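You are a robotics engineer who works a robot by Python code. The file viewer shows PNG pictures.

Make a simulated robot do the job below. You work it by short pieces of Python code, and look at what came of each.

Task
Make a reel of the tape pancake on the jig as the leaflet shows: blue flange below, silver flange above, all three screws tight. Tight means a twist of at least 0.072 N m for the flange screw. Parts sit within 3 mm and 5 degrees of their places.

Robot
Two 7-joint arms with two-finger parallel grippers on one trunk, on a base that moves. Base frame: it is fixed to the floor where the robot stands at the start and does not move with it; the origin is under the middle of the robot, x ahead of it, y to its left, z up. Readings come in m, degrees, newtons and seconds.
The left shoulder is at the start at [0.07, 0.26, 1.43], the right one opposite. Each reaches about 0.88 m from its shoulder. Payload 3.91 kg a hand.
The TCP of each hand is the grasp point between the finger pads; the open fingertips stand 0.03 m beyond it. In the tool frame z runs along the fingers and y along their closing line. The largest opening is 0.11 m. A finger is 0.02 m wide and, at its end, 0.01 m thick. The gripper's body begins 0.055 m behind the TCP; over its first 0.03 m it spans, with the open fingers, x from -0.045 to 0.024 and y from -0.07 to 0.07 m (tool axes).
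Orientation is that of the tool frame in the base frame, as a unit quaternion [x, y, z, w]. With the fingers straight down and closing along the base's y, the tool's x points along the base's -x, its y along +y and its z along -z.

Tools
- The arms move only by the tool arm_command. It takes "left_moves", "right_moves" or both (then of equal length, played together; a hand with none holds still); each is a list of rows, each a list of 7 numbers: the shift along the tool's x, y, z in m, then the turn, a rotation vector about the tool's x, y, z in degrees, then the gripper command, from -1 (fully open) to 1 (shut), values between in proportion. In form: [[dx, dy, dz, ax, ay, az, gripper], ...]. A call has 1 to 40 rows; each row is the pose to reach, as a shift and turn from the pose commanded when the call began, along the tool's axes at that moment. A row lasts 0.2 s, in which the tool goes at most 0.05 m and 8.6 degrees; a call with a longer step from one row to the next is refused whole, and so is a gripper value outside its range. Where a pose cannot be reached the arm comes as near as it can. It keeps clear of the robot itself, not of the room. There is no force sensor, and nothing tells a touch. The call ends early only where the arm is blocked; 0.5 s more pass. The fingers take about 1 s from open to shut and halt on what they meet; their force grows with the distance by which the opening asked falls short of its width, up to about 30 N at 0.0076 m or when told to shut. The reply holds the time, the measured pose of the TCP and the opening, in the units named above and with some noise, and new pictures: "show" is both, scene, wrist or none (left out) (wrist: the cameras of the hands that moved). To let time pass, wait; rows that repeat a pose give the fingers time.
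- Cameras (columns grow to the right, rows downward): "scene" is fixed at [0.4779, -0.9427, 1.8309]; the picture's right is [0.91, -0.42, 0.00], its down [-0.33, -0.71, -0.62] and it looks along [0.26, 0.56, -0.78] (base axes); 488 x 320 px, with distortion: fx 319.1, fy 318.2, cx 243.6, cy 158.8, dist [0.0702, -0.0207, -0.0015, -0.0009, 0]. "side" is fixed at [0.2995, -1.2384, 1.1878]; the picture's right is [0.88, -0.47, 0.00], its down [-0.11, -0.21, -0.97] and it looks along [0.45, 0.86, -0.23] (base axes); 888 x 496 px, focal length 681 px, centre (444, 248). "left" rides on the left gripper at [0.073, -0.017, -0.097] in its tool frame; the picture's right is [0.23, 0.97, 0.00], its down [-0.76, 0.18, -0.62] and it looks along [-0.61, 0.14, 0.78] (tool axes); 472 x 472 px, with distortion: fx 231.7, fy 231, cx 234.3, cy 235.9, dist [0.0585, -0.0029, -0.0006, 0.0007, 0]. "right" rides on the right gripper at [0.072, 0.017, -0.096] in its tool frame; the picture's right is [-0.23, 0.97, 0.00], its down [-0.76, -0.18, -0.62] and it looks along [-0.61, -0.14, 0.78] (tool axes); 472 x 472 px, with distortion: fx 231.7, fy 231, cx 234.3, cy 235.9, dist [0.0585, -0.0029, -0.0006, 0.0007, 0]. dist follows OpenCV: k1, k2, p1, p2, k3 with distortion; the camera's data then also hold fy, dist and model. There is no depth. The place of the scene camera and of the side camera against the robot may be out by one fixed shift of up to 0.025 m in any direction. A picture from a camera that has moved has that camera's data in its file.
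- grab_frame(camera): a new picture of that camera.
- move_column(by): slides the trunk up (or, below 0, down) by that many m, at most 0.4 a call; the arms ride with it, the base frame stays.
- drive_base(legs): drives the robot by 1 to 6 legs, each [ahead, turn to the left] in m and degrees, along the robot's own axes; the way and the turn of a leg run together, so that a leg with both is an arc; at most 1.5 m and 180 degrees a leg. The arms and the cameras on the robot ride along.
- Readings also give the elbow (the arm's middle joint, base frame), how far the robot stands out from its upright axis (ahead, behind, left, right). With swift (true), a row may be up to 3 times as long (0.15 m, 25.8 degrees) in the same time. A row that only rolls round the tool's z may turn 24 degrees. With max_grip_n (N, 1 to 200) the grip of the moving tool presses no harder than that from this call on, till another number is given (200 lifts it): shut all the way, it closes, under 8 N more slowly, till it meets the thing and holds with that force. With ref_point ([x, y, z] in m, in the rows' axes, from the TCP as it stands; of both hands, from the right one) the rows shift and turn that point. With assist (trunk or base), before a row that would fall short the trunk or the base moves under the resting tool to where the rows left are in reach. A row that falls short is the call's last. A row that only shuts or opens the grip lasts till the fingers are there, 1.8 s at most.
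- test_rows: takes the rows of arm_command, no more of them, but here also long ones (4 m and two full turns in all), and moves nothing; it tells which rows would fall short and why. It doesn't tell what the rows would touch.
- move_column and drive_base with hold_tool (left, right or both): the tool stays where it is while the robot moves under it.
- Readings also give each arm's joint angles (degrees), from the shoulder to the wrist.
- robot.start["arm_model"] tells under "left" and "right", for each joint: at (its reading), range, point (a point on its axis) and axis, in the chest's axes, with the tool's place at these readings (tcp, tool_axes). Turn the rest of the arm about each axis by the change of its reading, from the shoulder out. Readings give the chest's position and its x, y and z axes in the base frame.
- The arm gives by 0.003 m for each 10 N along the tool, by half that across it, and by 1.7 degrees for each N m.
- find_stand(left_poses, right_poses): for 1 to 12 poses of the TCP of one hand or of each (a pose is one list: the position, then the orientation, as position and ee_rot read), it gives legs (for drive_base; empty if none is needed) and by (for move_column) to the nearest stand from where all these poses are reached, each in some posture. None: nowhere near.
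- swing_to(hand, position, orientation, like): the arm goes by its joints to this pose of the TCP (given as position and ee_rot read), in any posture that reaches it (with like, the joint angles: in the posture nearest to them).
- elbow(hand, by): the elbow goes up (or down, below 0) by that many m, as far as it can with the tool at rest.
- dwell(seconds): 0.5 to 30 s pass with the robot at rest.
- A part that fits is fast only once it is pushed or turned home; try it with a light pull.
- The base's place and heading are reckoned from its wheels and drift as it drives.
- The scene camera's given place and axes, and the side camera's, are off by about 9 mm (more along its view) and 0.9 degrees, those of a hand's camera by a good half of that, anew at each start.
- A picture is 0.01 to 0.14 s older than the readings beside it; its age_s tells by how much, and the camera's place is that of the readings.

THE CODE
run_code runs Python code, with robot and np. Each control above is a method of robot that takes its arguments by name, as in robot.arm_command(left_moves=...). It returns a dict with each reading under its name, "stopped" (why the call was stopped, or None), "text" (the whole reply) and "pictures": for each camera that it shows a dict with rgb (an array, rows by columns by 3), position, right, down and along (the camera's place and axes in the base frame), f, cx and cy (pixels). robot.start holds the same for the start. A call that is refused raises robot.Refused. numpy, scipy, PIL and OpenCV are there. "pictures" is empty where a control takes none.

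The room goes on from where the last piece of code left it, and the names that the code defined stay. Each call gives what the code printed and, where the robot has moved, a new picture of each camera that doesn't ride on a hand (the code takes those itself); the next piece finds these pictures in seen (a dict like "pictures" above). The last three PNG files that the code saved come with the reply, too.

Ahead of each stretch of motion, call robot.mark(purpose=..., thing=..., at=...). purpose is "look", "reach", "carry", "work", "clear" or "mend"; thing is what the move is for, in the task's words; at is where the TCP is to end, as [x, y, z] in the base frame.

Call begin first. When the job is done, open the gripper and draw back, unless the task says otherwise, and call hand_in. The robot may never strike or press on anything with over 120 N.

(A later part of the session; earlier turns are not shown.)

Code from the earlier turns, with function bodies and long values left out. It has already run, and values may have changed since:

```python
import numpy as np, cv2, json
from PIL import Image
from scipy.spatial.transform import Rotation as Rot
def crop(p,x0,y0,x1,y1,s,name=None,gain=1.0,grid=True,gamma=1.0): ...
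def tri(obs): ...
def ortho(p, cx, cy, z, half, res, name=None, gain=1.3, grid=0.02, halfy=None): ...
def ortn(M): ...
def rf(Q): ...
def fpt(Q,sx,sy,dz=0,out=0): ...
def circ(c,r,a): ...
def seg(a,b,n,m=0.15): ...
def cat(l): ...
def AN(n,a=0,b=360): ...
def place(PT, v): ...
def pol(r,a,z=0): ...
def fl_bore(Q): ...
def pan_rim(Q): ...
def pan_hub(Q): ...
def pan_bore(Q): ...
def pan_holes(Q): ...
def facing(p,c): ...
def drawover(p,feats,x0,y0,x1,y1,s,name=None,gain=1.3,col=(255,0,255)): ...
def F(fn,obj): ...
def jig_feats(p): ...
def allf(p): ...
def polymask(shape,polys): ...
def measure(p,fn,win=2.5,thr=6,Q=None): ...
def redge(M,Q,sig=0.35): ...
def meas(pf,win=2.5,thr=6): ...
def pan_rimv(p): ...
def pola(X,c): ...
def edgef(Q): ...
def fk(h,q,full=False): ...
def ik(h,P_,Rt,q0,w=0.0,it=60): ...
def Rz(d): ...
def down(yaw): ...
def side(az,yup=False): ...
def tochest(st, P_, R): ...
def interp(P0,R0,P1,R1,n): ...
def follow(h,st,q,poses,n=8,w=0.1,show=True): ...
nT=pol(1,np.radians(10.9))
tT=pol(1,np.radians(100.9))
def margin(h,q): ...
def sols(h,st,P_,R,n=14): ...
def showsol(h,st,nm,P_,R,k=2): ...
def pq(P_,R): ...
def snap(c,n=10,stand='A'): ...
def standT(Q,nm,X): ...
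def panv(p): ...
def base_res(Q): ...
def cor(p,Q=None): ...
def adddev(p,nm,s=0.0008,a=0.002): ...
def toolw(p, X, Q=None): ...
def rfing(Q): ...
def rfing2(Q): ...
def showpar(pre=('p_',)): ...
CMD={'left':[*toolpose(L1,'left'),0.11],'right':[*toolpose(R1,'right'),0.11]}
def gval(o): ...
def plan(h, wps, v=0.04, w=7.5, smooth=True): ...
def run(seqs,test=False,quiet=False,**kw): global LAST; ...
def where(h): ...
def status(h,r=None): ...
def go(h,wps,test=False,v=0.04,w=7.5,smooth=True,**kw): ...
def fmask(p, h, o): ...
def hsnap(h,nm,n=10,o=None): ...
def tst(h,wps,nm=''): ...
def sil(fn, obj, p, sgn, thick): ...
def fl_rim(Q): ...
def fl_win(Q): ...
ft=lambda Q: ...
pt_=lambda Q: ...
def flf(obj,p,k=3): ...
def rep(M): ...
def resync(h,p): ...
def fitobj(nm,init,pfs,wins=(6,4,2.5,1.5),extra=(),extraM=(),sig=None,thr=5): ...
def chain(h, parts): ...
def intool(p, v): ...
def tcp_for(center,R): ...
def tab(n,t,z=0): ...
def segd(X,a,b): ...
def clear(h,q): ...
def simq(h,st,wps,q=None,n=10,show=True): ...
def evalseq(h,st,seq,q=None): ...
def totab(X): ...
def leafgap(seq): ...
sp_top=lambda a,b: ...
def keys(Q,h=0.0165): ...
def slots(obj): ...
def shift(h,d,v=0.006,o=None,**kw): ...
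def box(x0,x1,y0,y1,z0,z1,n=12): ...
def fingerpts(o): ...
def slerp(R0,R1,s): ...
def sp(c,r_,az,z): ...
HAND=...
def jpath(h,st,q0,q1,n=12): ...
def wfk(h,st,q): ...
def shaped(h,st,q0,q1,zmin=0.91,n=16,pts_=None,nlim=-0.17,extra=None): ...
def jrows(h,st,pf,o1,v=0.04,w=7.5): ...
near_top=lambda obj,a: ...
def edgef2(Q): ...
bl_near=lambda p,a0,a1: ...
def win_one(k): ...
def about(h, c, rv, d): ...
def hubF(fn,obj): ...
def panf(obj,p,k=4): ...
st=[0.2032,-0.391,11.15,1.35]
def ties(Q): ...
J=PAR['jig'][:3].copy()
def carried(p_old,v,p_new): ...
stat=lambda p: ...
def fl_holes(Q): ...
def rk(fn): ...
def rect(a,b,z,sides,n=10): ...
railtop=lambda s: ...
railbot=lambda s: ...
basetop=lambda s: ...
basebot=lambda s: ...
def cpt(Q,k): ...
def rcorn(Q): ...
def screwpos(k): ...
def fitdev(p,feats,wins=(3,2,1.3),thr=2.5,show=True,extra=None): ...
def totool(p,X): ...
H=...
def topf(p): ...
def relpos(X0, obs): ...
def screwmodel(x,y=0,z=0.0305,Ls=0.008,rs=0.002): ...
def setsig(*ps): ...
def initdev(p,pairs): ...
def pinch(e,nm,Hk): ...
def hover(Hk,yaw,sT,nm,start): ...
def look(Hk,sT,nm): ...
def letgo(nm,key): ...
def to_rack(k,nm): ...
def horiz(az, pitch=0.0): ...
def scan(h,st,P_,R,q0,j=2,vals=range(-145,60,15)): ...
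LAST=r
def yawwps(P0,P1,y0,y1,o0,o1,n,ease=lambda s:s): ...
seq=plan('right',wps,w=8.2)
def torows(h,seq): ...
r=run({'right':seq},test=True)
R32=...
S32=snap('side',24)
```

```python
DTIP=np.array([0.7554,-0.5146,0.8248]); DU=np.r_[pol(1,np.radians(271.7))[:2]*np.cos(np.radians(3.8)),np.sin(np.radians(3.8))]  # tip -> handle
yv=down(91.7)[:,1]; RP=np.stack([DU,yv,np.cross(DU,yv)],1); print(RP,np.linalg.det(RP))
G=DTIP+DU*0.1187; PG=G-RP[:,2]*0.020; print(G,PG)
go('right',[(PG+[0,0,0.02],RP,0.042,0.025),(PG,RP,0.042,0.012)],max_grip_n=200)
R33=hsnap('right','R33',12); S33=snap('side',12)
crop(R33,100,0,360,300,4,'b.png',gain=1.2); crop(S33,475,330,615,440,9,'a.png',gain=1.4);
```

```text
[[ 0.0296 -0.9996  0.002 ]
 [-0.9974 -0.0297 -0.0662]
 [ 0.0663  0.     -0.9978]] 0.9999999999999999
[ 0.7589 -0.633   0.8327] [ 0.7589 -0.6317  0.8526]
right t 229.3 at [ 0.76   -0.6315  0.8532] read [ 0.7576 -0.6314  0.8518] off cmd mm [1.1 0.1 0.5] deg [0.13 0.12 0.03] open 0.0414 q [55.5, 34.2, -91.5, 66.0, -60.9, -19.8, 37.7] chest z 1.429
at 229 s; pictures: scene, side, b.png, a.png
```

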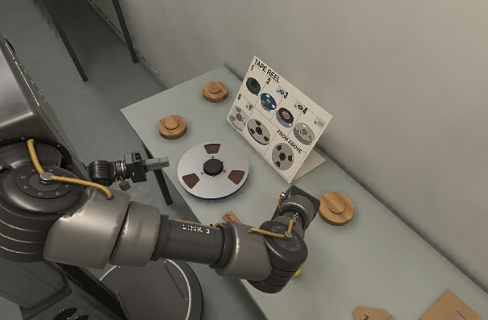

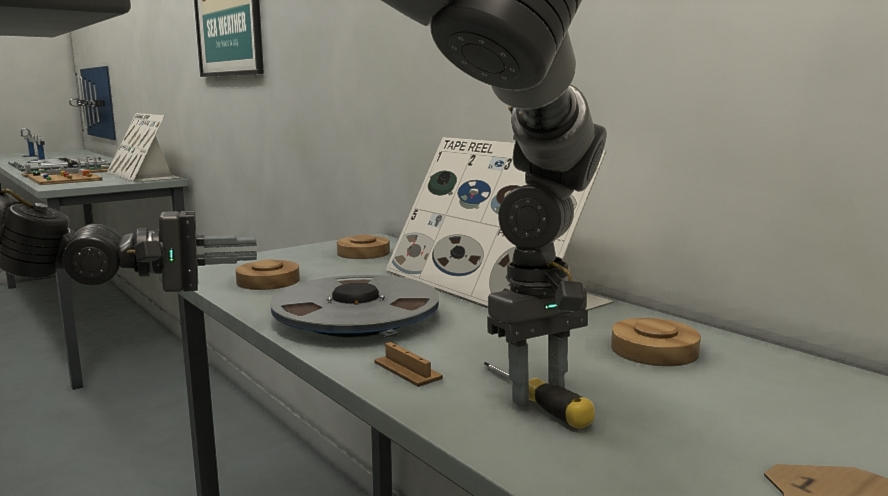

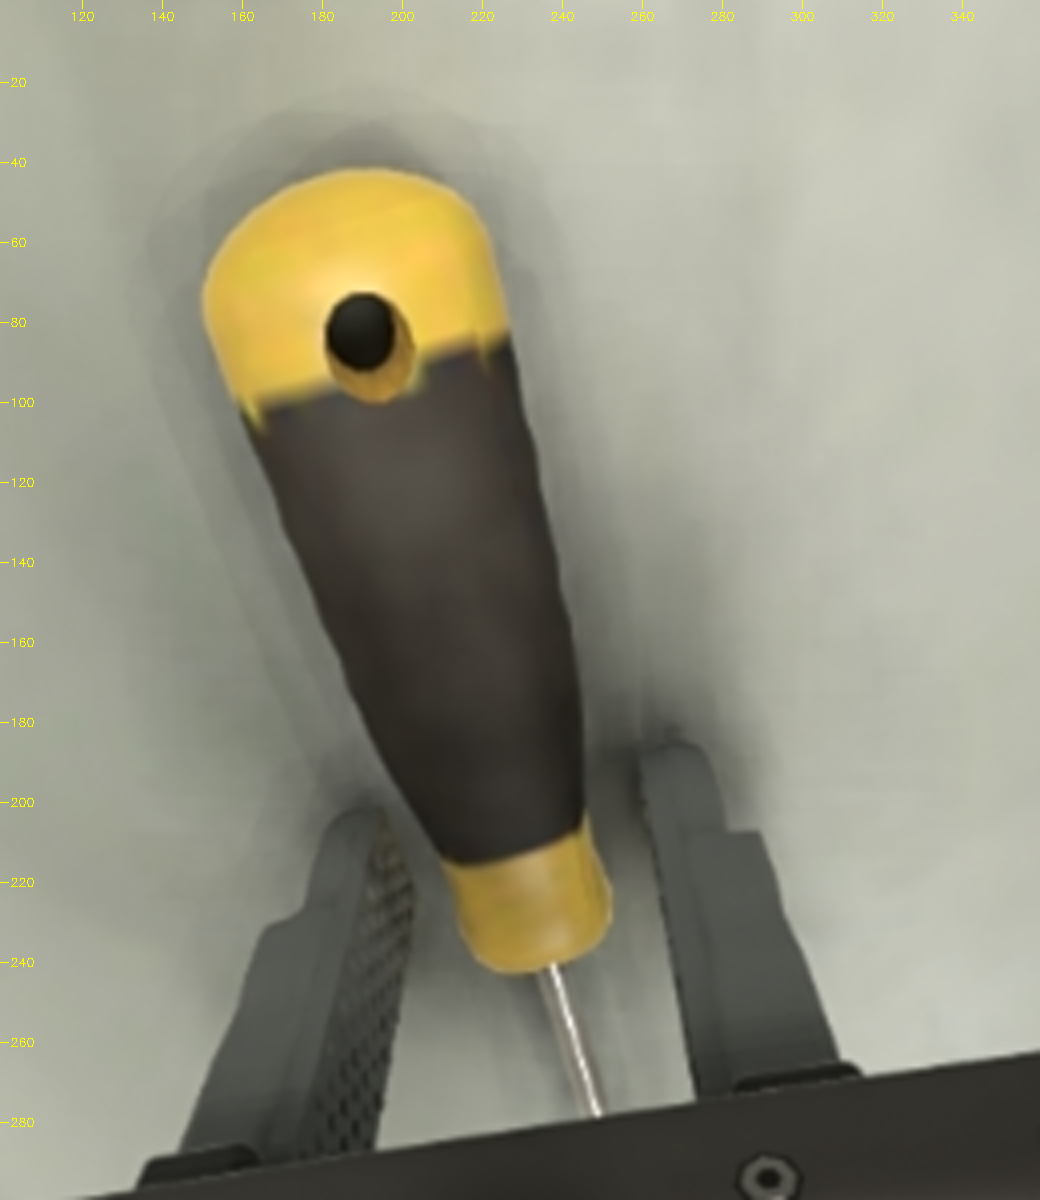

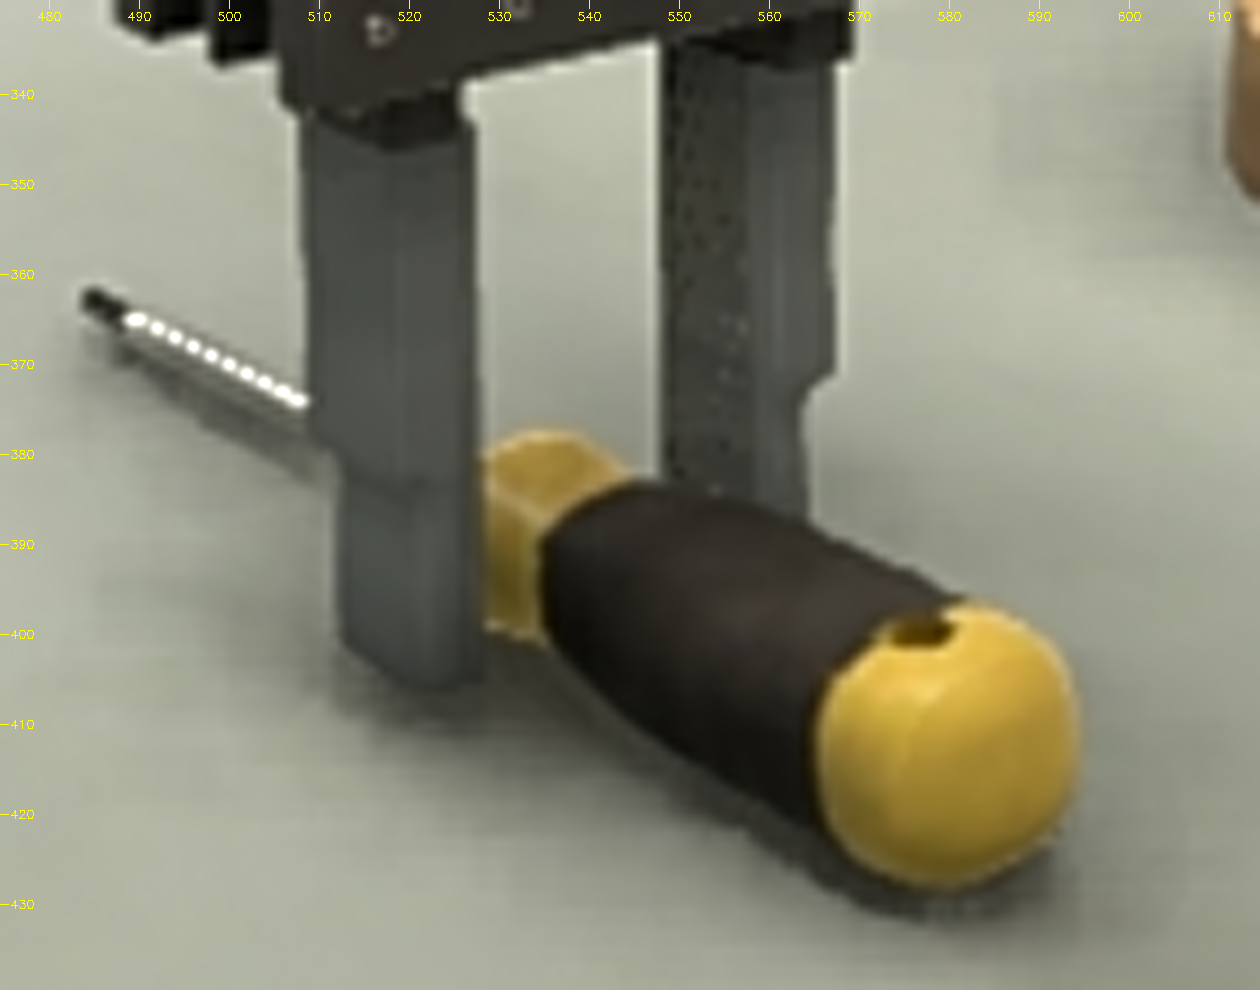

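```python
PICK=(PG.copy(),RP.copy())
TIPZ=0.888
RH=horiz(100.9); AXP=np.r_[H[0][:2],TIPZ+0.1187]; PH=AXP-RH[:,2]*0.020
DRV=np.array([[x,y,0.02+z] for x in np.linspace(-0.1187,0.086,8) for y,z in((0.016,0.016),(-0.016,0.016),(0.016,-0.016),(-0.016,-0.016))]); DRV[:16,1]*=0.2; DRV[:16,2]=0.02+(DRV[:16,2]-0.02)*0.2
HANDR=HAND*[1,-1,1]
def pathinfo(h,seq,pts,step=2):
    e=evalseq(h,st,seq); print(len(seq),'rows worst %.4f margin %.0f'%(e[0],e[1]),e[2])
    for k in list(range(0,len(seq),step))+[len(seq)-1]:
        p,R,o=seq[k]; W=pts@R.T+p; i=np.argmin(W[:,2]); nn=(W-J)@nT; tt=(W-J)@tT
        lf=np.min(np.where(abs(tt)<0.23,0.203+0.567*(W[:,2]-0.82)-nn,9))
        print(k,'n,t',np.round(totab(p),3),'z %.3f'%p[2],'lowest',np.round(totab(W[i]),3),'%.3f'%W[i,2],'leaflet %.3f'%lf,np.round(e[3][k]))
R1=slerp(RP,RH,0.12); R2=slerp(RP,RH,0.6)
print('angle',np.degrees(np.linalg.norm(Rot.from_matrix(RH@RP.T).as_rotvec())),np.degrees(Rot.from_matrix(RH@RP.T).as_rotvec()))
wps=[(PG+[0,0,0.03],RP,0,0.015),(np.array([0.745,-0.60,0.97]),R1,0),(np.array([0.68,-0.44,1.04]),R2,0),(PH+[0,0,0.008],RH,0),(PH,RH,0,0.008)]
CMD['right'][2]=0.0
seqR=plan('right',wps); CMD['right'][2]=0.042
pathinfo('right',seqR,np.vstack([HANDR,DRV]))
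print('left ready'); scan('left',st,H[0]*[1,1,0]+[0,0,TIPZ+0.204+0.045],down(0),[95,0,-140,80,-60,10,0],vals=range(-145,-90,10))
```

```text
angle 173.2858802973658 [ -13.0151  117.889  -126.336 ]
30 rows worst 0.0055 margin 0 [0.1061 0.0992]
0 n,t [ 0.009 -0.394] z 0.856 lowest [-0.007 -0.392] 0.820 leaflet 9.000 [ 56.  34. -91.  67. -61. -20.  38.]
2 n,t [ 0.009 -0.391] z 0.886 lowest [ 0.023 -0.395] 0.850 leaflet 9.000 [ 58.  36. -90.  71. -67. -20.  43.]
4 n,t [ 0.004 -0.372] z 0.941 lowest [ 0.013 -0.377] 0.903 leaflet 9.000 [ 63.  34. -86.  71. -82. -13.  56.]
6 n,t [-0.001 -0.346] z 0.976 lowest [ 0.048 -0.243] 0.936 leaflet 9.000 [ 71.  29. -96.  68. -84.   4.  68.]
8 n,t [-0.007 -0.318] z 0.988 lowest [ 0.052 -0.224] 0.940 leaflet 0.218 [  74.   23. -105.   60.  -84.   21.   74.]
10 n,t [-0.012 -0.29 ] z 0.999 lowest [ 0.054 -0.206] 0.942 leaflet 0.217 [  76.   17. -114.   52.  -84.   38.   79.]
12 n,t [-0.018 -0.262] z 1.011 lowest [ 0.052 -0.189] 0.944 leaflet 0.219 [  77.   12. -123.   45.  -84.   57.   84.]
14 n,t [-0.024 -0.234] z 1.022 lowest [ 0.046 -0.173] 0.945 leaflet 0.225 [  76.    9. -130.   41.  -84.   73.   90.]
16 n,t [-0.029 -0.205] z 1.034 lowest [ 0.037 -0.155] 0.946 leaflet 0.235 [  74.   10. -124.   41.  -84.   77.  102.]
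18 n,t [-0.034 -0.174] z 1.037 lowest [ 0.025 -0.134] 0.939 leaflet 0.242 [  69.   14. -107.   43.  -84.   71.  116.]
20 n,t [-0.037 -0.14 ] z 1.032 lowest [ 0.011 -0.107] 0.926 leaflet 0.247 [ 59.  16. -85.  45. -84.  59. 131.]
22 n,t [-0.04  -0.105] z 1.027 lowest [-0.005 -0.079] 0.915 leaflet 0.256 [ 47.  17. -61.  50. -82.  44. 148.]
24 n,t [-0.043 -0.071] z 1.022 lowest [-0.023 -0.048] 0.905 leaflet 0.268 [ 36.  16. -44.  59. -76.  34. 164.]
26 n,t [-0.046 -0.037] z 1.017 lowest [-0.041 -0.014] 0.898 leaflet 0.282 [ 24.   9. -24.  64. -77.  18. 172.]
28 n,t [-0.047 -0.02 ] z 1.009 lowest [-0.044  0.004] 0.890 leaflet 0.287 [ 19.   2. -10.  63. -81.   6. 172.]
29 n,t [-0.047 -0.02 ] z 1.007 lowest [-0.044  0.004] 0.888 leaflet 0.286 [ 19.   2. -10.  63. -81.   6. 172.]
left ready
   [ 122.  -10. -145.  111.  -25.   12.    0.] err 0.0000 margin 2 clear [0.172 0.165] elbow [ 0.56 -0.14  1.6 ] yaw at q7=0: 169
   [ 116.   -4. -135.  111.  -39.   10.    0.] err 0.0000 margin 12 clear [0.174 0.166] elbow [ 0.57 -0.1   1.58] yaw at q7=0: 173
   [ 110.    1. -125.  110.  -51.    8.   -0.] err 0.0000 margin 22 clear [0.175 0.167] elbow [ 0.58 -0.07  1.54] yaw at q7=0: 176
   [ 103.    5. -115.  109.  -63.    5.   -0.] err 0.0000 margin 21 clear [0.177 0.169] elbow [ 0.59 -0.05  1.51] yaw at q7=0: 179
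   [  97.    7. -105.  108.  -75.    2.    0.] err 0.0000 margin 9 clear [0.176 0.17 ] elbow [ 0.59 -0.03  1.47] yaw at q7=0: -179
   [ 90.   8. -95. 106. -85.  -2.  -0.] err 0.0000 margin -1 clear [0.167 0.164] elbow [ 0.59 -0.03  1.42] yaw at q7=0: -177
at 229 s; pictures: none, as the robot has not moved
```

```python
q0=np.array(LAST['right_joint angles'],float)
PL=PG+[0,0,0.05]
qL,e=ik('right',*tochest(st,PL,RP),q0); print(np.round(qL),e)
q1,e=ik('right',*tochest(st,PH+[0,0,0.01],RH),[48,30,-93,80,5,41,-136]); print(np.round(q1),e)
PTS=np.vstack([HANDR,DRV])
pf=shaped('right',st,qL,q1,zmin=0.885,pts_=PTS)
sv=list(CMD['right']); CMD['right']=[PL,RP,0.0]
mid=jrows('right',st,pf,0.0,v=0.035,w=7.8); CMD['right']=sv
pathinfo2=lambda h,seq,pts,step=2:pathinfo(h,seq,pts,step)
seqR=[(PG+[0,0,0.008],RP,0.),(PG+[0,0,0.026],RP,0.),(PL,RP,0.)]+mid+[(PH+[0,0,0.003],RH,0.),(PH,RH,0.)]
pathinfo('right',seqR,PTS)
run({'right':seqR},test=True)
# left
ql0=np.array(LAST['left_joint angles'],float)
LRDY=H[0]*[1,1,0]+[0,0,TIPZ+0.204+0.048]
ql1,e=ik('left',*tochest(st,LRDY,down(280.9)),[108,2,-122,110,-55,7,-100]); print(np.round(ql1),e)
jpath('left',st,ql0,ql1)
```

```text
[ 59.  38. -89.  76. -68. -21.  44.] 5.1310251609694e-07
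[  44.   25.  -94.   81.    5.   35. -135.] 4.335342049600094e-07
34 rows worst 0.0000 margin 16 [0.162  0.1472]
0 n,t [ 0.009 -0.394] z 0.861 lowest [-0.007 -0.392] 0.825 leaflet 9.000 [ 56.  35. -91.  68. -62. -20.  39.]
2 n,t [ 0.009 -0.394] z 0.903 lowest [-0.007 -0.392] 0.867 leaflet 9.000 [ 59.  38. -89.  76. -68. -21.  44.]
4 n,t [ 0.013 -0.372] z 0.920 lowest [ 0.005 -0.459] 0.884 leaflet 9.000 [ 61.  38. -90.  80. -67. -18.  33.]
6 n,t [ 0.013 -0.349] z 0.933 lowest [ 0.025 -0.432] 0.890 leaflet 9.000 [ 63.  39. -91.  83. -65. -15.  21.]
8 n,t [ 0.01  -0.323] z 0.942 lowest [ 0.043 -0.396] 0.892 leaflet 0.322 [ 63.  39. -91.  85. -62. -11.   8.]
10 n,t [ 0.005 -0.295] z 0.948 lowest [ 0.055 -0.353] 0.892 leaflet 0.332 [ 63.  40. -92.  87. -58.  -7.  -4.]
12 n,t [-0.001 -0.266] z 0.952 lowest [ 0.064 -0.304] 0.895 leaflet 0.264 [ 62.  40. -92.  88. -54.  -2. -17.]
14 n,t [-0.006 -0.237] z 0.956 lowest [ 0.069 -0.254] 0.901 leaflet 0.179 [ 61.  40. -92.  89. -48.   2. -30.]
16 n,t [-0.011 -0.208] z 0.961 lowest [ 0.071 -0.203] 0.914 leaflet 0.186 [ 59.  39. -92.  89. -42.   7. -42.]
18 n,t [-0.015 -0.18 ] z 0.966 lowest [-0.024 -0.18 ] 0.924 leaflet 0.198 [ 57.  39. -92.  89. -36.  12. -55.]
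20 n,t [-0.019 -0.154] z 0.973 lowest [-0.132 -0.162] 0.929 leaflet 0.216 [ 55.  38. -93.  88. -29.  16. -68.]
22 n,t [-0.023 -0.129] z 0.979 lowest [-0.123 -0.142] 0.914 leaflet 0.240 [ 53.  36. -93.  87. -22.  21. -80.]
24 n,t [-0.026 -0.107] z 0.986 lowest [-0.111 -0.118] 0.901 leaflet 0.266 [ 51.  35. -93.  86. -16.  24. -92.]
26 n,t [-0.031 -0.083] z 0.994 lowest [-0.094 -0.087] 0.891 leaflet 0.274 [  49.   33.  -94.   84.   -9.   28. -104.]
28 n,t [-0.036 -0.059] z 1.002 lowest [-0.074 -0.053] 0.888 leaflet 0.280 [  47.   30.  -95.   83.   -2.   31. -116.]
30 n,t [-0.043 -0.034] z 1.011 lowest [-0.054 -0.016] 0.892 leaflet 0.287 [  46.   27.  -96.   81.    4.   34. -128.]
32 n,t [-0.047 -0.02 ] z 1.010 lowest [-0.044  0.004] 0.891 leaflet 0.288 [  44.   25.  -97.   79.    8.   35. -134.]
33 n,t [-0.047 -0.02 ] z 1.007 lowest [-0.044  0.004] 0.888 leaflet 0.286 [  44.   25.  -97.   78.    8.   36. -134.]
34 rows: every row is in reach
[ 138.  -23. -147.  108.   16.   32. -172.] 0.47708716552451025
0.00 n,t [-0.17  0.06] z 0.949 lowest 0.895 clear [0.176 0.162]
0.08 n,t [-0.11 -0.02] z 1.031 lowest 0.952 clear [0.18  0.161]
0.17 n,t [-0.08 -0.1 ] z 1.124 lowest 1.011 clear [0.184 0.16 ]
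0.25 n,t [-0.08 -0.16] z 1.215 lowest 1.069 clear [0.188 0.161]
0.33 n,t [-0.12 -0.21] z 1.290 lowest 1.134 clear [0.19  0.164]
0.42 n,t [-0.17 -0.25] z 1.339 lowest 1.205 clear [0.191 0.161]
0.50 n,t [-0.23 -0.27] z 1.358 lowest 1.252 clear [0.19  0.158]
0.58 n,t [-0.28 -0.28] z 1.348 lowest 1.259 clear [0.187 0.155]
0.67 n,t [-0.3  -0.28] z 1.315 lowest 1.267 clear [0.182 0.154]
0.75 n,t [-0.3  -0.26] z 1.272 lowest 1.252 clear [0.176 0.153]
0.83 n,t [-0.27 -0.23] z 1.234 lowest 1.199 clear [0.168 0.152]
0.92 n,t [-0.22 -0.18] z 1.216 lowest 1.174 clear [0.162 0.154]
1.00 n,t [-0.14 -0.13] z 1.229 lowest 1.190 clear [0.156 0.158]
at 229 s; pictures: scene, side
```

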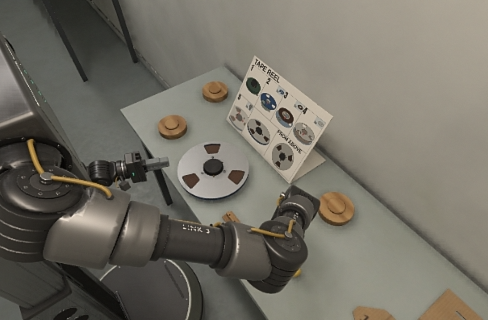

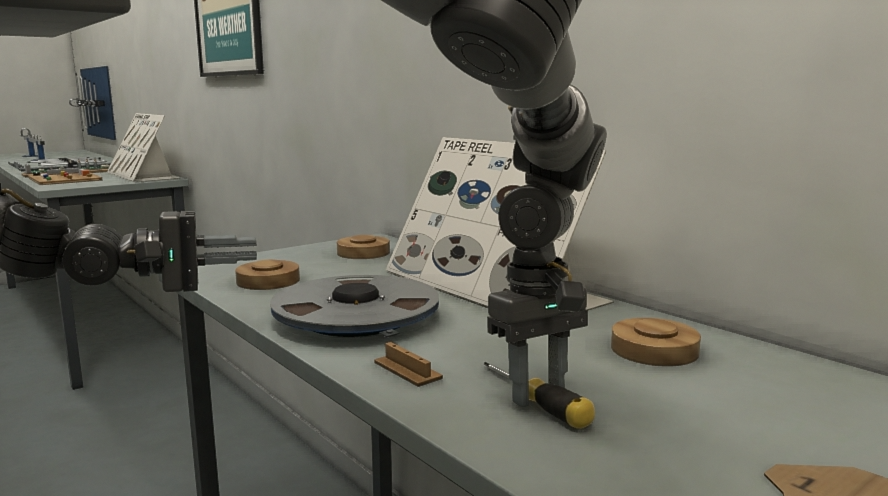

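```python
ql1,e=ik('left',*tochest(st,LRDY,down(280.9)),[108,2,-122,110,-55,7,105]); print(np.round(ql1),e)
jpath('left',st,ql0,ql1)
pfl=shaped('left',st,ql0,ql1,zmin=0.91)
seqL=jrows('left',st,pfl,0.05,v=0.035,w=6)
pathinfo('left',seqL,HAND)
run({'left':seqL},test=True)
print(np.round(pfl(10)))
```

```text
[ 108.    2. -122.  110.  -55.    8.  104.] 2.5139270038314744e-07
0.00 n,t [-0.17  0.06] z 0.949 lowest 0.895 clear [0.176 0.162]
0.08 n,t [-0.13 -0.02] z 1.004 lowest 0.936 clear [0.176 0.162]
0.17 n,t [-0.11 -0.09] z 1.063 lowest 0.984 clear [0.176 0.163]
0.25 n,t [-0.11 -0.15] z 1.117 lowest 1.029 clear [0.176 0.163]
0.33 n,t [-0.14 -0.2 ] z 1.158 lowest 1.067 clear [0.177 0.164]
0.42 n,t [-0.17 -0.23] z 1.180 lowest 1.095 clear [0.177 0.164]
0.50 n,t [-0.2  -0.24] z 1.183 lowest 1.112 clear [0.177 0.165]
0.58 n,t [-0.22 -0.24] z 1.169 lowest 1.114 clear [0.177 0.165]
0.67 n,t [-0.22 -0.22] z 1.144 lowest 1.107 clear [0.177 0.166]
0.75 n,t [-0.2  -0.18] z 1.119 lowest 1.079 clear [0.178 0.166]
0.83 n,t [-0.16 -0.13] z 1.104 lowest 1.064 clear [0.178 0.166]
0.92 n,t [-0.11 -0.07] z 1.109 lowest 1.072 clear [0.178 0.167]
1.00 n,t [-0.05  0.  ] z 1.140 lowest 1.110 clear [0.178 0.167]
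31 rows worst 0.0001 margin 0 [0.1693 0.1604]
0 n,t [-0.162  0.059] z 0.953 lowest [-0.221  0.065] 0.897 leaflet 0.392 [-21.  22. -47. 100.  26.  18.  96.]
2 n,t [-0.152  0.05 ] z 0.963 lowest [-0.242  0.095] 0.904 leaflet 0.388 [-16.  28. -49. 101.  20.  18.  96.]
4 n,t [-0.143  0.041] z 0.974 lowest [-0.22   0.104] 0.913 leaflet 0.386 [ -9.  33. -52. 102.  12.  19.  96.]
6 n,t [-0.134  0.033] z 0.985 lowest [-0.195  0.113] 0.925 leaflet 0.385 [ -2.  37. -55. 102.   4.  19.  95.]
8 n,t [-0.125  0.027] z 0.996 lowest [-0.151  0.078] 0.939 leaflet 0.384 [  6.  40. -58. 103.  -5.  18.  95.]
10 n,t [-0.116  0.021] z 1.009 lowest [-0.13   0.081] 0.955 leaflet 0.379 [ 15.  41. -61. 104. -14.  17.  95.]
12 n,t [-0.106  0.015] z 1.024 lowest [-0.107  0.082] 0.977 leaflet 0.370 [ 25.  42. -64. 104. -24.  16.  95.]
14 n,t [-0.098  0.009] z 1.038 lowest [-0.092 -0.009] 0.999 leaflet 0.365 [ 34.  41. -67. 104. -34.  14.  95.]
16 n,t [-0.09   0.005] z 1.053 lowest [-0.084 -0.01 ] 1.012 leaflet 0.363 [ 43.  39. -70. 105. -43.  12.  95.]
18 n,t [-0.084  0.001] z 1.068 lowest [-0.076 -0.01 ] 1.026 leaflet 0.364 [ 52.  36. -73. 105. -52.  10.  95.]
20 n,t [-0.078 -0.001] z 1.080 lowest [-0.068 -0.007] 1.038 leaflet 0.367 [ 59.  33. -75. 105. -59.   8.  95.]
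22 n,t [-0.071 -0.002] z 1.093 lowest [-0.058 -0.003] 1.052 leaflet 0.372 [ 66.  29. -78. 105. -66.   6.  95.]
24 n,t [-0.064 -0.001] z 1.106 lowest [-0.047  0.002] 1.066 leaflet 0.379 [ 73.  24. -81. 106. -73.   3.  96.]
26 n,t [-0.058  0.   ] z 1.117 lowest [-0.037  0.006] 1.079 leaflet 0.386 [ 78.  19. -84. 106. -79.   1.  96.]
28 n,t [-0.052  0.001] z 1.129 lowest [-0.026  0.009] 1.095 leaflet 0.385 [ 83.  14. -88. 106. -84.  -1.  97.]
30 n,t [-0.047  0.   ] z 1.140 lowest [-0.077  0.01 ] 1.110 leaflet 0.385 [ 91.   8. -96. 107. -84.  -1.  98.]
30 n,t [-0.047  0.   ] z 1.140 lowest [-0.077  0.01 ] 1.110 leaflet 0.385 [ 91.   8. -96. 107. -84.  -1.  98.]
31 rows: every row is in reach
[[ -24.   19.  -46.  100.   30.   17.   96.]
 [ -14.   29.  -53.  101.   21.   18.   97.]
 [  -2.   37.  -60.  102.   12.   18.   98.]
 [  12.   42.  -68.  103.    3.   18.   98.]
 [  27.   44.  -76.  104.   -7.   17.   99.]
 [  42.   44.  -84.  105.  -16.   16.  100.]
 [  57.   41.  -93.  106.  -25.   15.  101.]
 [  72.   35. -101.  107.  -34.   13.  102.]
 [  86.   27. -108.  108.  -42.   11.  103.]
 [  98.   16. -115.  109.  -49.   10.  103.]
 [ 108.    2. -122.  110.  -55.    8.  104.]]
at 229 s; pictures: scene, side
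```

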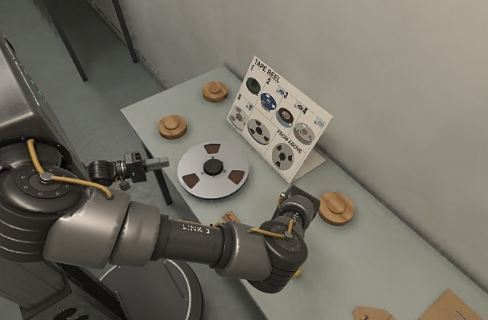

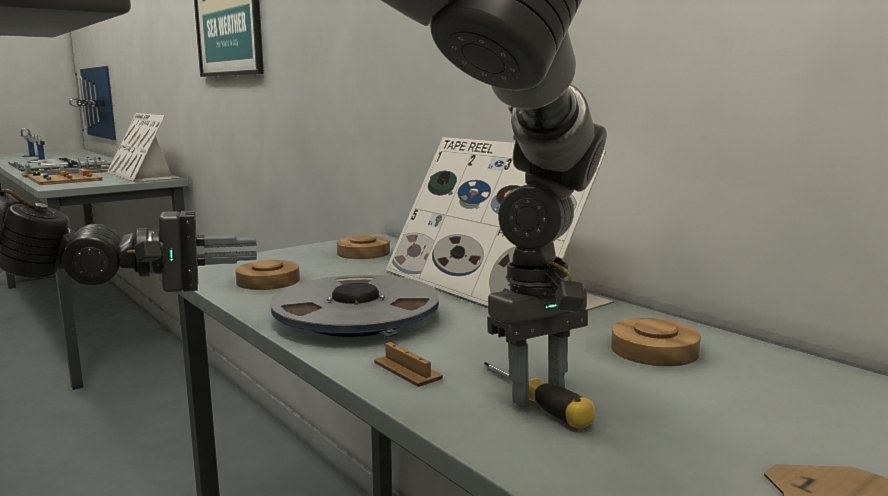

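```python
run({'right':[(PG,RP,0.0)]},max_grip_n=200)
R34=hsnap('right','R34',12)
crop(R34,100,0,360,300,4,'b.png',gain=1.2)
from scipy.spatial import cKDTree
def dense(h,o):
    return np.vstack([HAND if h=='left' else HANDR, np.array([[0.04*np.cos(a),0.04*np.sin(a),z] for a in np.linspace(0,6.28,8) for z in(-0.12,-0.16,-0.2,-0.24)])])
def mind(sl,sr,ptsL,ptsR):
    n=max(len(sl),len(sr)); out=[]
    for k in range(n):
        a=sl[min(k,len(sl)-1)]; b=sr[min(k,len(sr)-1)]
        out.append(cKDTree(ptsL@a[1].T+a[0]).query(ptsR@b[1].T+b[0])[0].min())
    return np.round(out,3)
seqL=jrows('left',st,pfl,0.05,v=0.035,w=7.2); print(len(seqL))
print(mind(seqL,seqR,dense('left',0),np.vstack([dense('right',0),DRV])))
run({'left':seqL,'right':seqR},test=True);
```

```text
right t 230.3 at [ 0.7585 -0.6321  0.8531] read [ 0.758  -0.6297  0.854 ] off cmd mm [-0.3 -0.4  0.5] deg [ 0.07  0.05 -0.05] open 0.0266 q [55.6, 34.2, -91.5, 66.1, -61.0, -19.8, 37.8] chest z 1.429
26
[0.366 0.355 0.343 0.319 0.295 0.276 0.257 0.24  0.225 0.214 0.205 0.199 0.194 0.191 0.191 0.187 0.173 0.162 0.152 0.143 0.134 0.127 0.118 0.104 0.087 0.072
 0.055 0.039 0.028 0.025 0.014 0.017 0.021 0.023]
34 rows: every row is in reach
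at 230 s; pictures: scene, side, b.png
```

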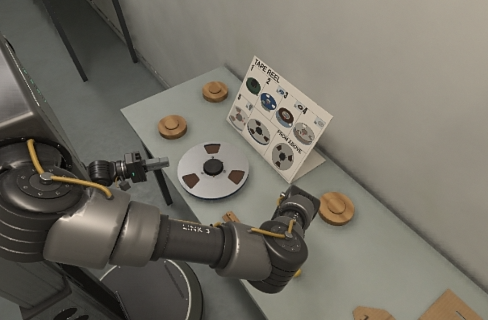

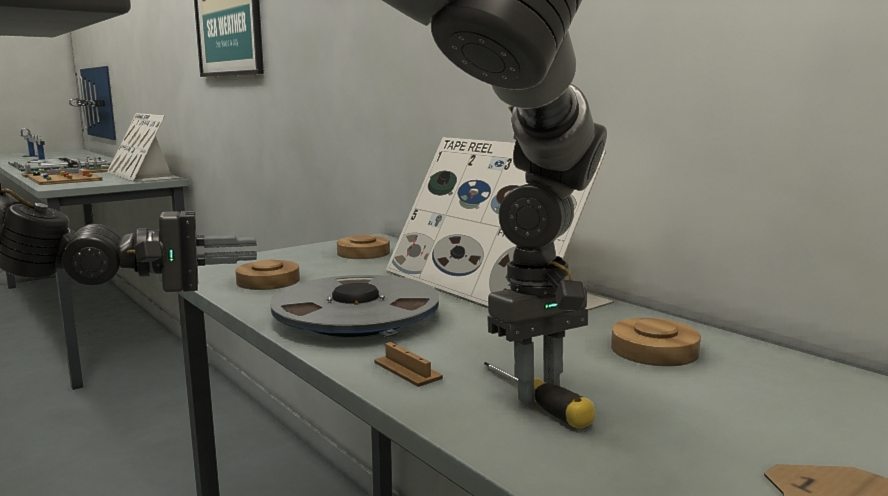

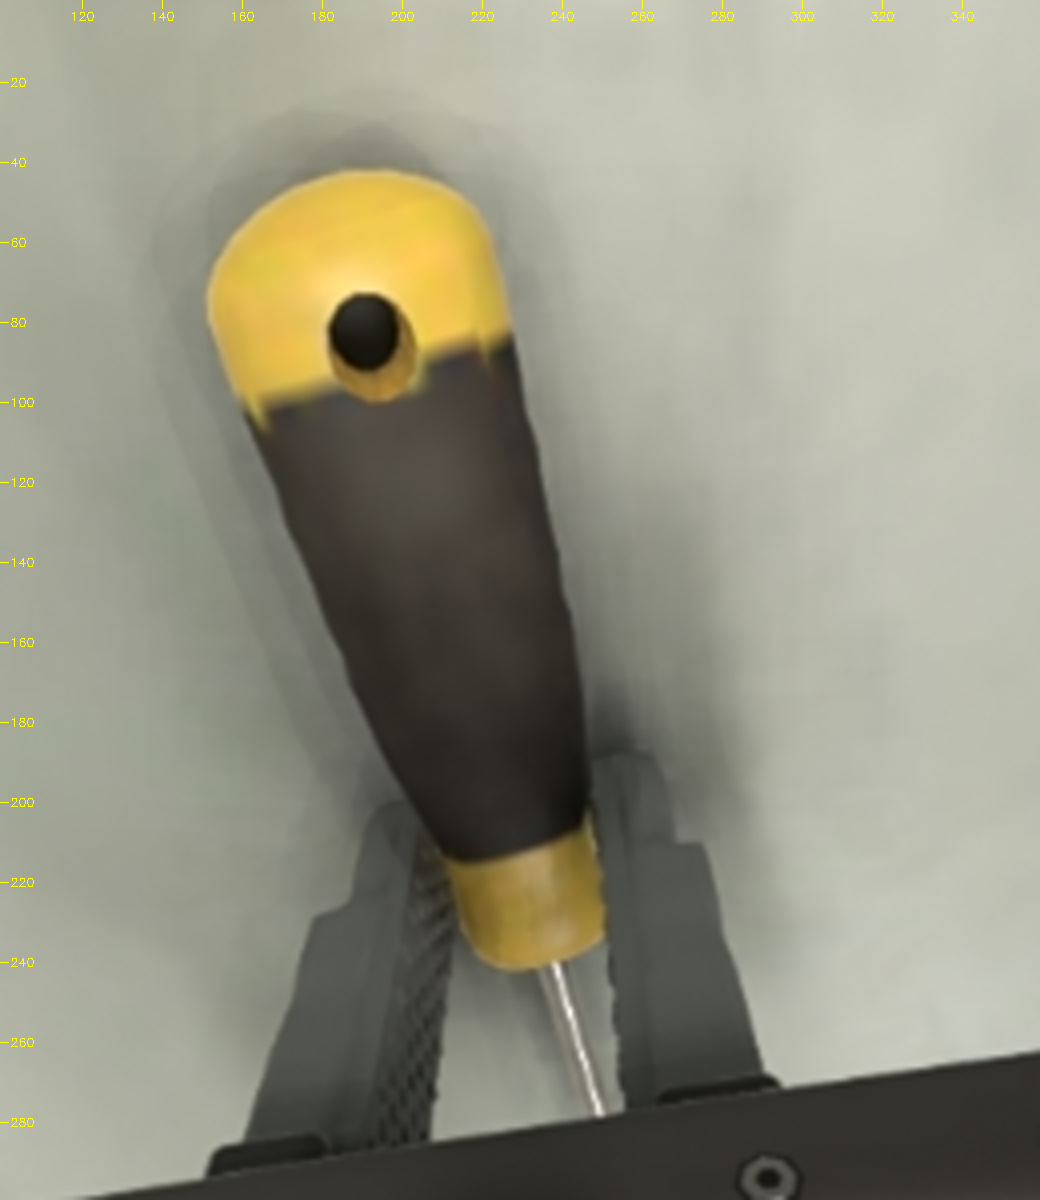

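```python
robot.mark(purpose='carry',thing='screwdriver',at=[float(x) for x in PH])
run({'right':seqR[:3]})
R35=hsnap('right','R35',12)
a=crop(R34,130,20,310,300,4,gain=1.2); b=crop(R35,130,20,310,300,4,gain=1.2); Image.fromarray(np.hstack([a,b])).save('b.png')
```

```text
right t 231.5 at [ 0.7585 -0.6318  0.9028] read [ 0.7591 -0.6314  0.9036] off cmd mm [-0.3 -0.1  0.2] deg [ 0.07  0.13 -0.11] open 0.0266 q [59.1, 38.0, -88.9, 75.8, -68.5, -21.3, 44.1] chest z 1.429
at 232 s; pictures: scene, side, b.png
```

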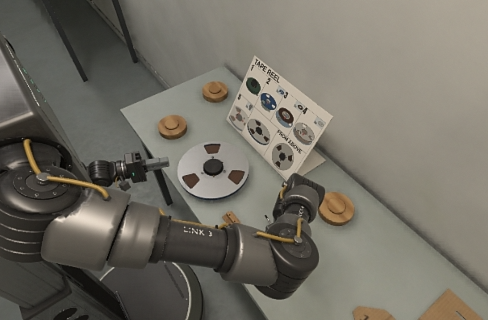

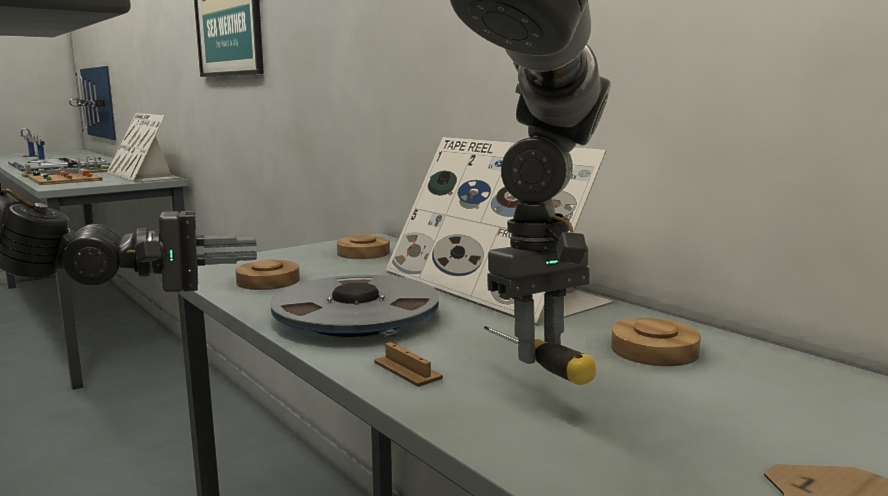

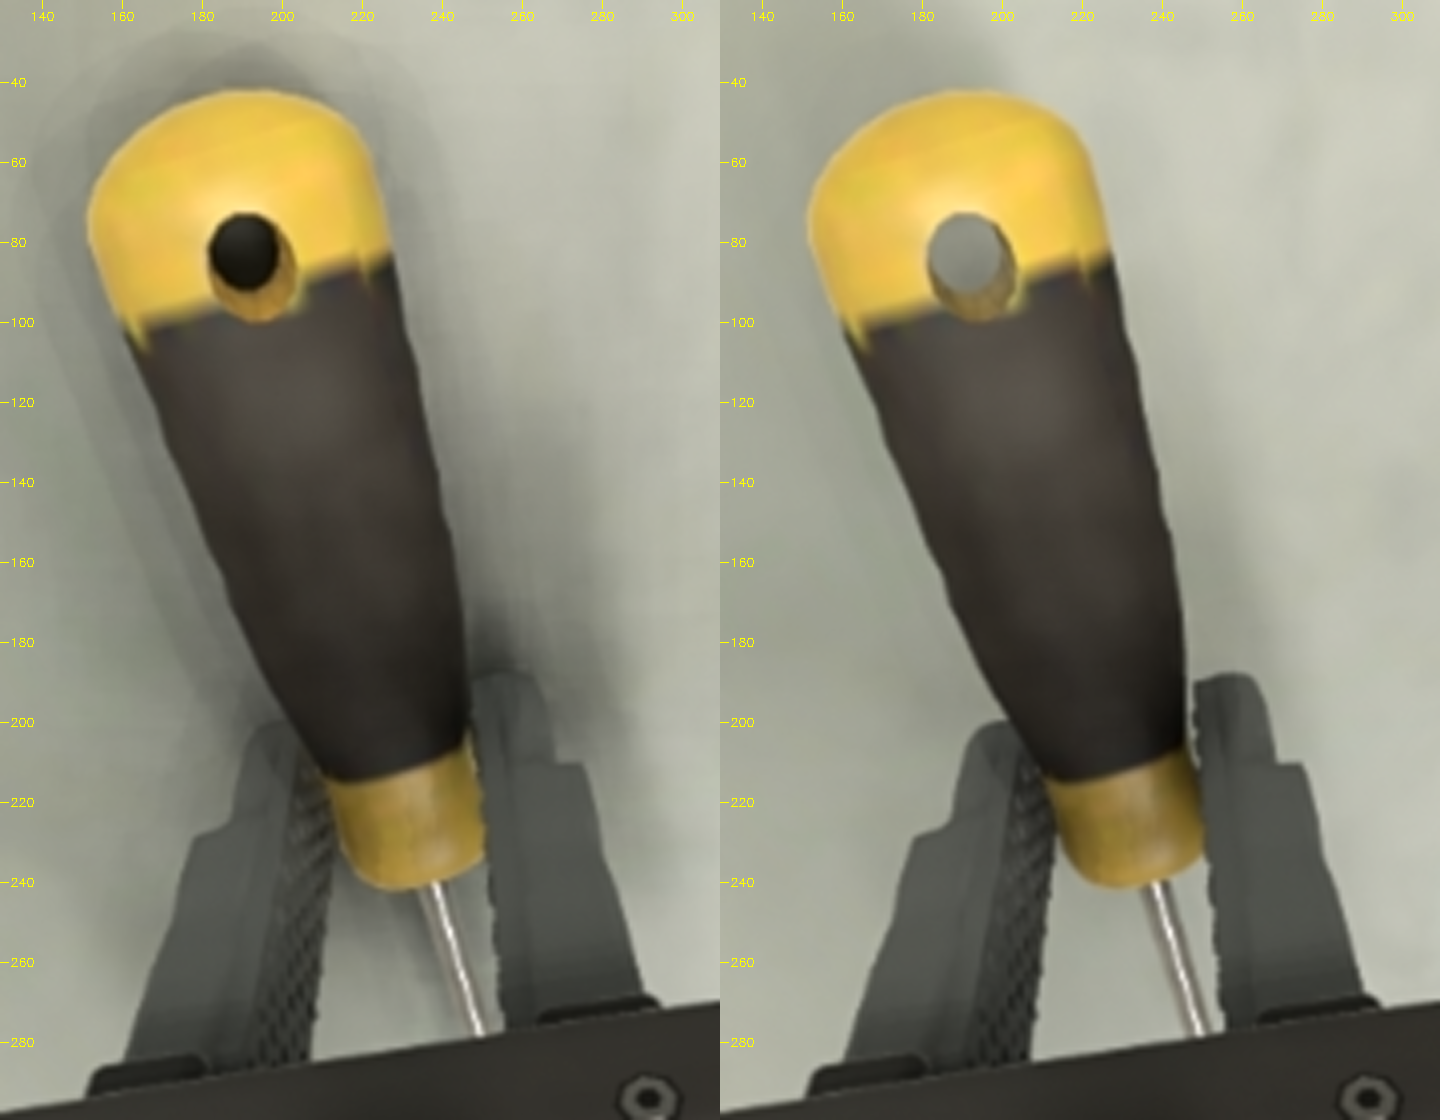

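```python
LRDY=H[0]*[1,1,0]+[0,0,TIPZ+0.204+0.058]
ql1,e=ik('left',*tochest(st,LRDY,down(280.9)),ql1); 
pfl=shaped('left',st,ql0,ql1,zmin=0.91)
seqL=jrows('left',st,pfl,0.05,v=0.035,w=7.2)
sR=seqR[3:]
print(len(seqL),len(sR),mind(seqL,sR,dense('left',0),np.vstack([dense('right',0),DRV])))
r=run({'left':seqL,'right':sR},test=True)
if 'short' not in r['text']:
    run({'left':seqL,'right':sR})
    R36=hsnap('right','R36',12); L36=hsnap('left','L36',12); S36=snap('side',12)
    crop(R36,0,0,472,472,3,'a.png',gain=1.2); crop(L36,0,0,472,472,3,'b.png',gain=1.2)
```

```text
26 31 [0.341 0.315 0.293 0.272 0.253 0.235 0.221 0.21  0.202 0.195 0.191 0.188 0.187 0.171 0.157 0.144 0.135 0.124 0.115 0.108 0.101 0.085 0.069 0.054 0.042 0.038
 0.033 0.023 0.023 0.029 0.031]
31 rows: every row is in reach
left t 238.2 at [ 0.6281 -0.2545  1.1515] read [ 0.6293 -0.2544  1.1513] off cmd mm [-0.6  0.4  1.5] deg [-0.11 -0.25  0.25] open 0.0502 q [101.3, 6.3, -109.1, 109.0, -69.5, 4.8, 101.8] chest z 1.4324
right t 238.2 at [ 0.6315 -0.2741  1.0067] read [ 0.6329 -0.2743  1.006 ] off cmd mm [-0.9  0.4  0. ] deg [-0.21 -0.04 -0.05] open 0.0266 q [44.0, 24.6, -96.5, 78.2, 7.3, 35.9, -134.3] chest z 1.4324
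at 238 s; pictures: scene, side, a.png, b.png
```

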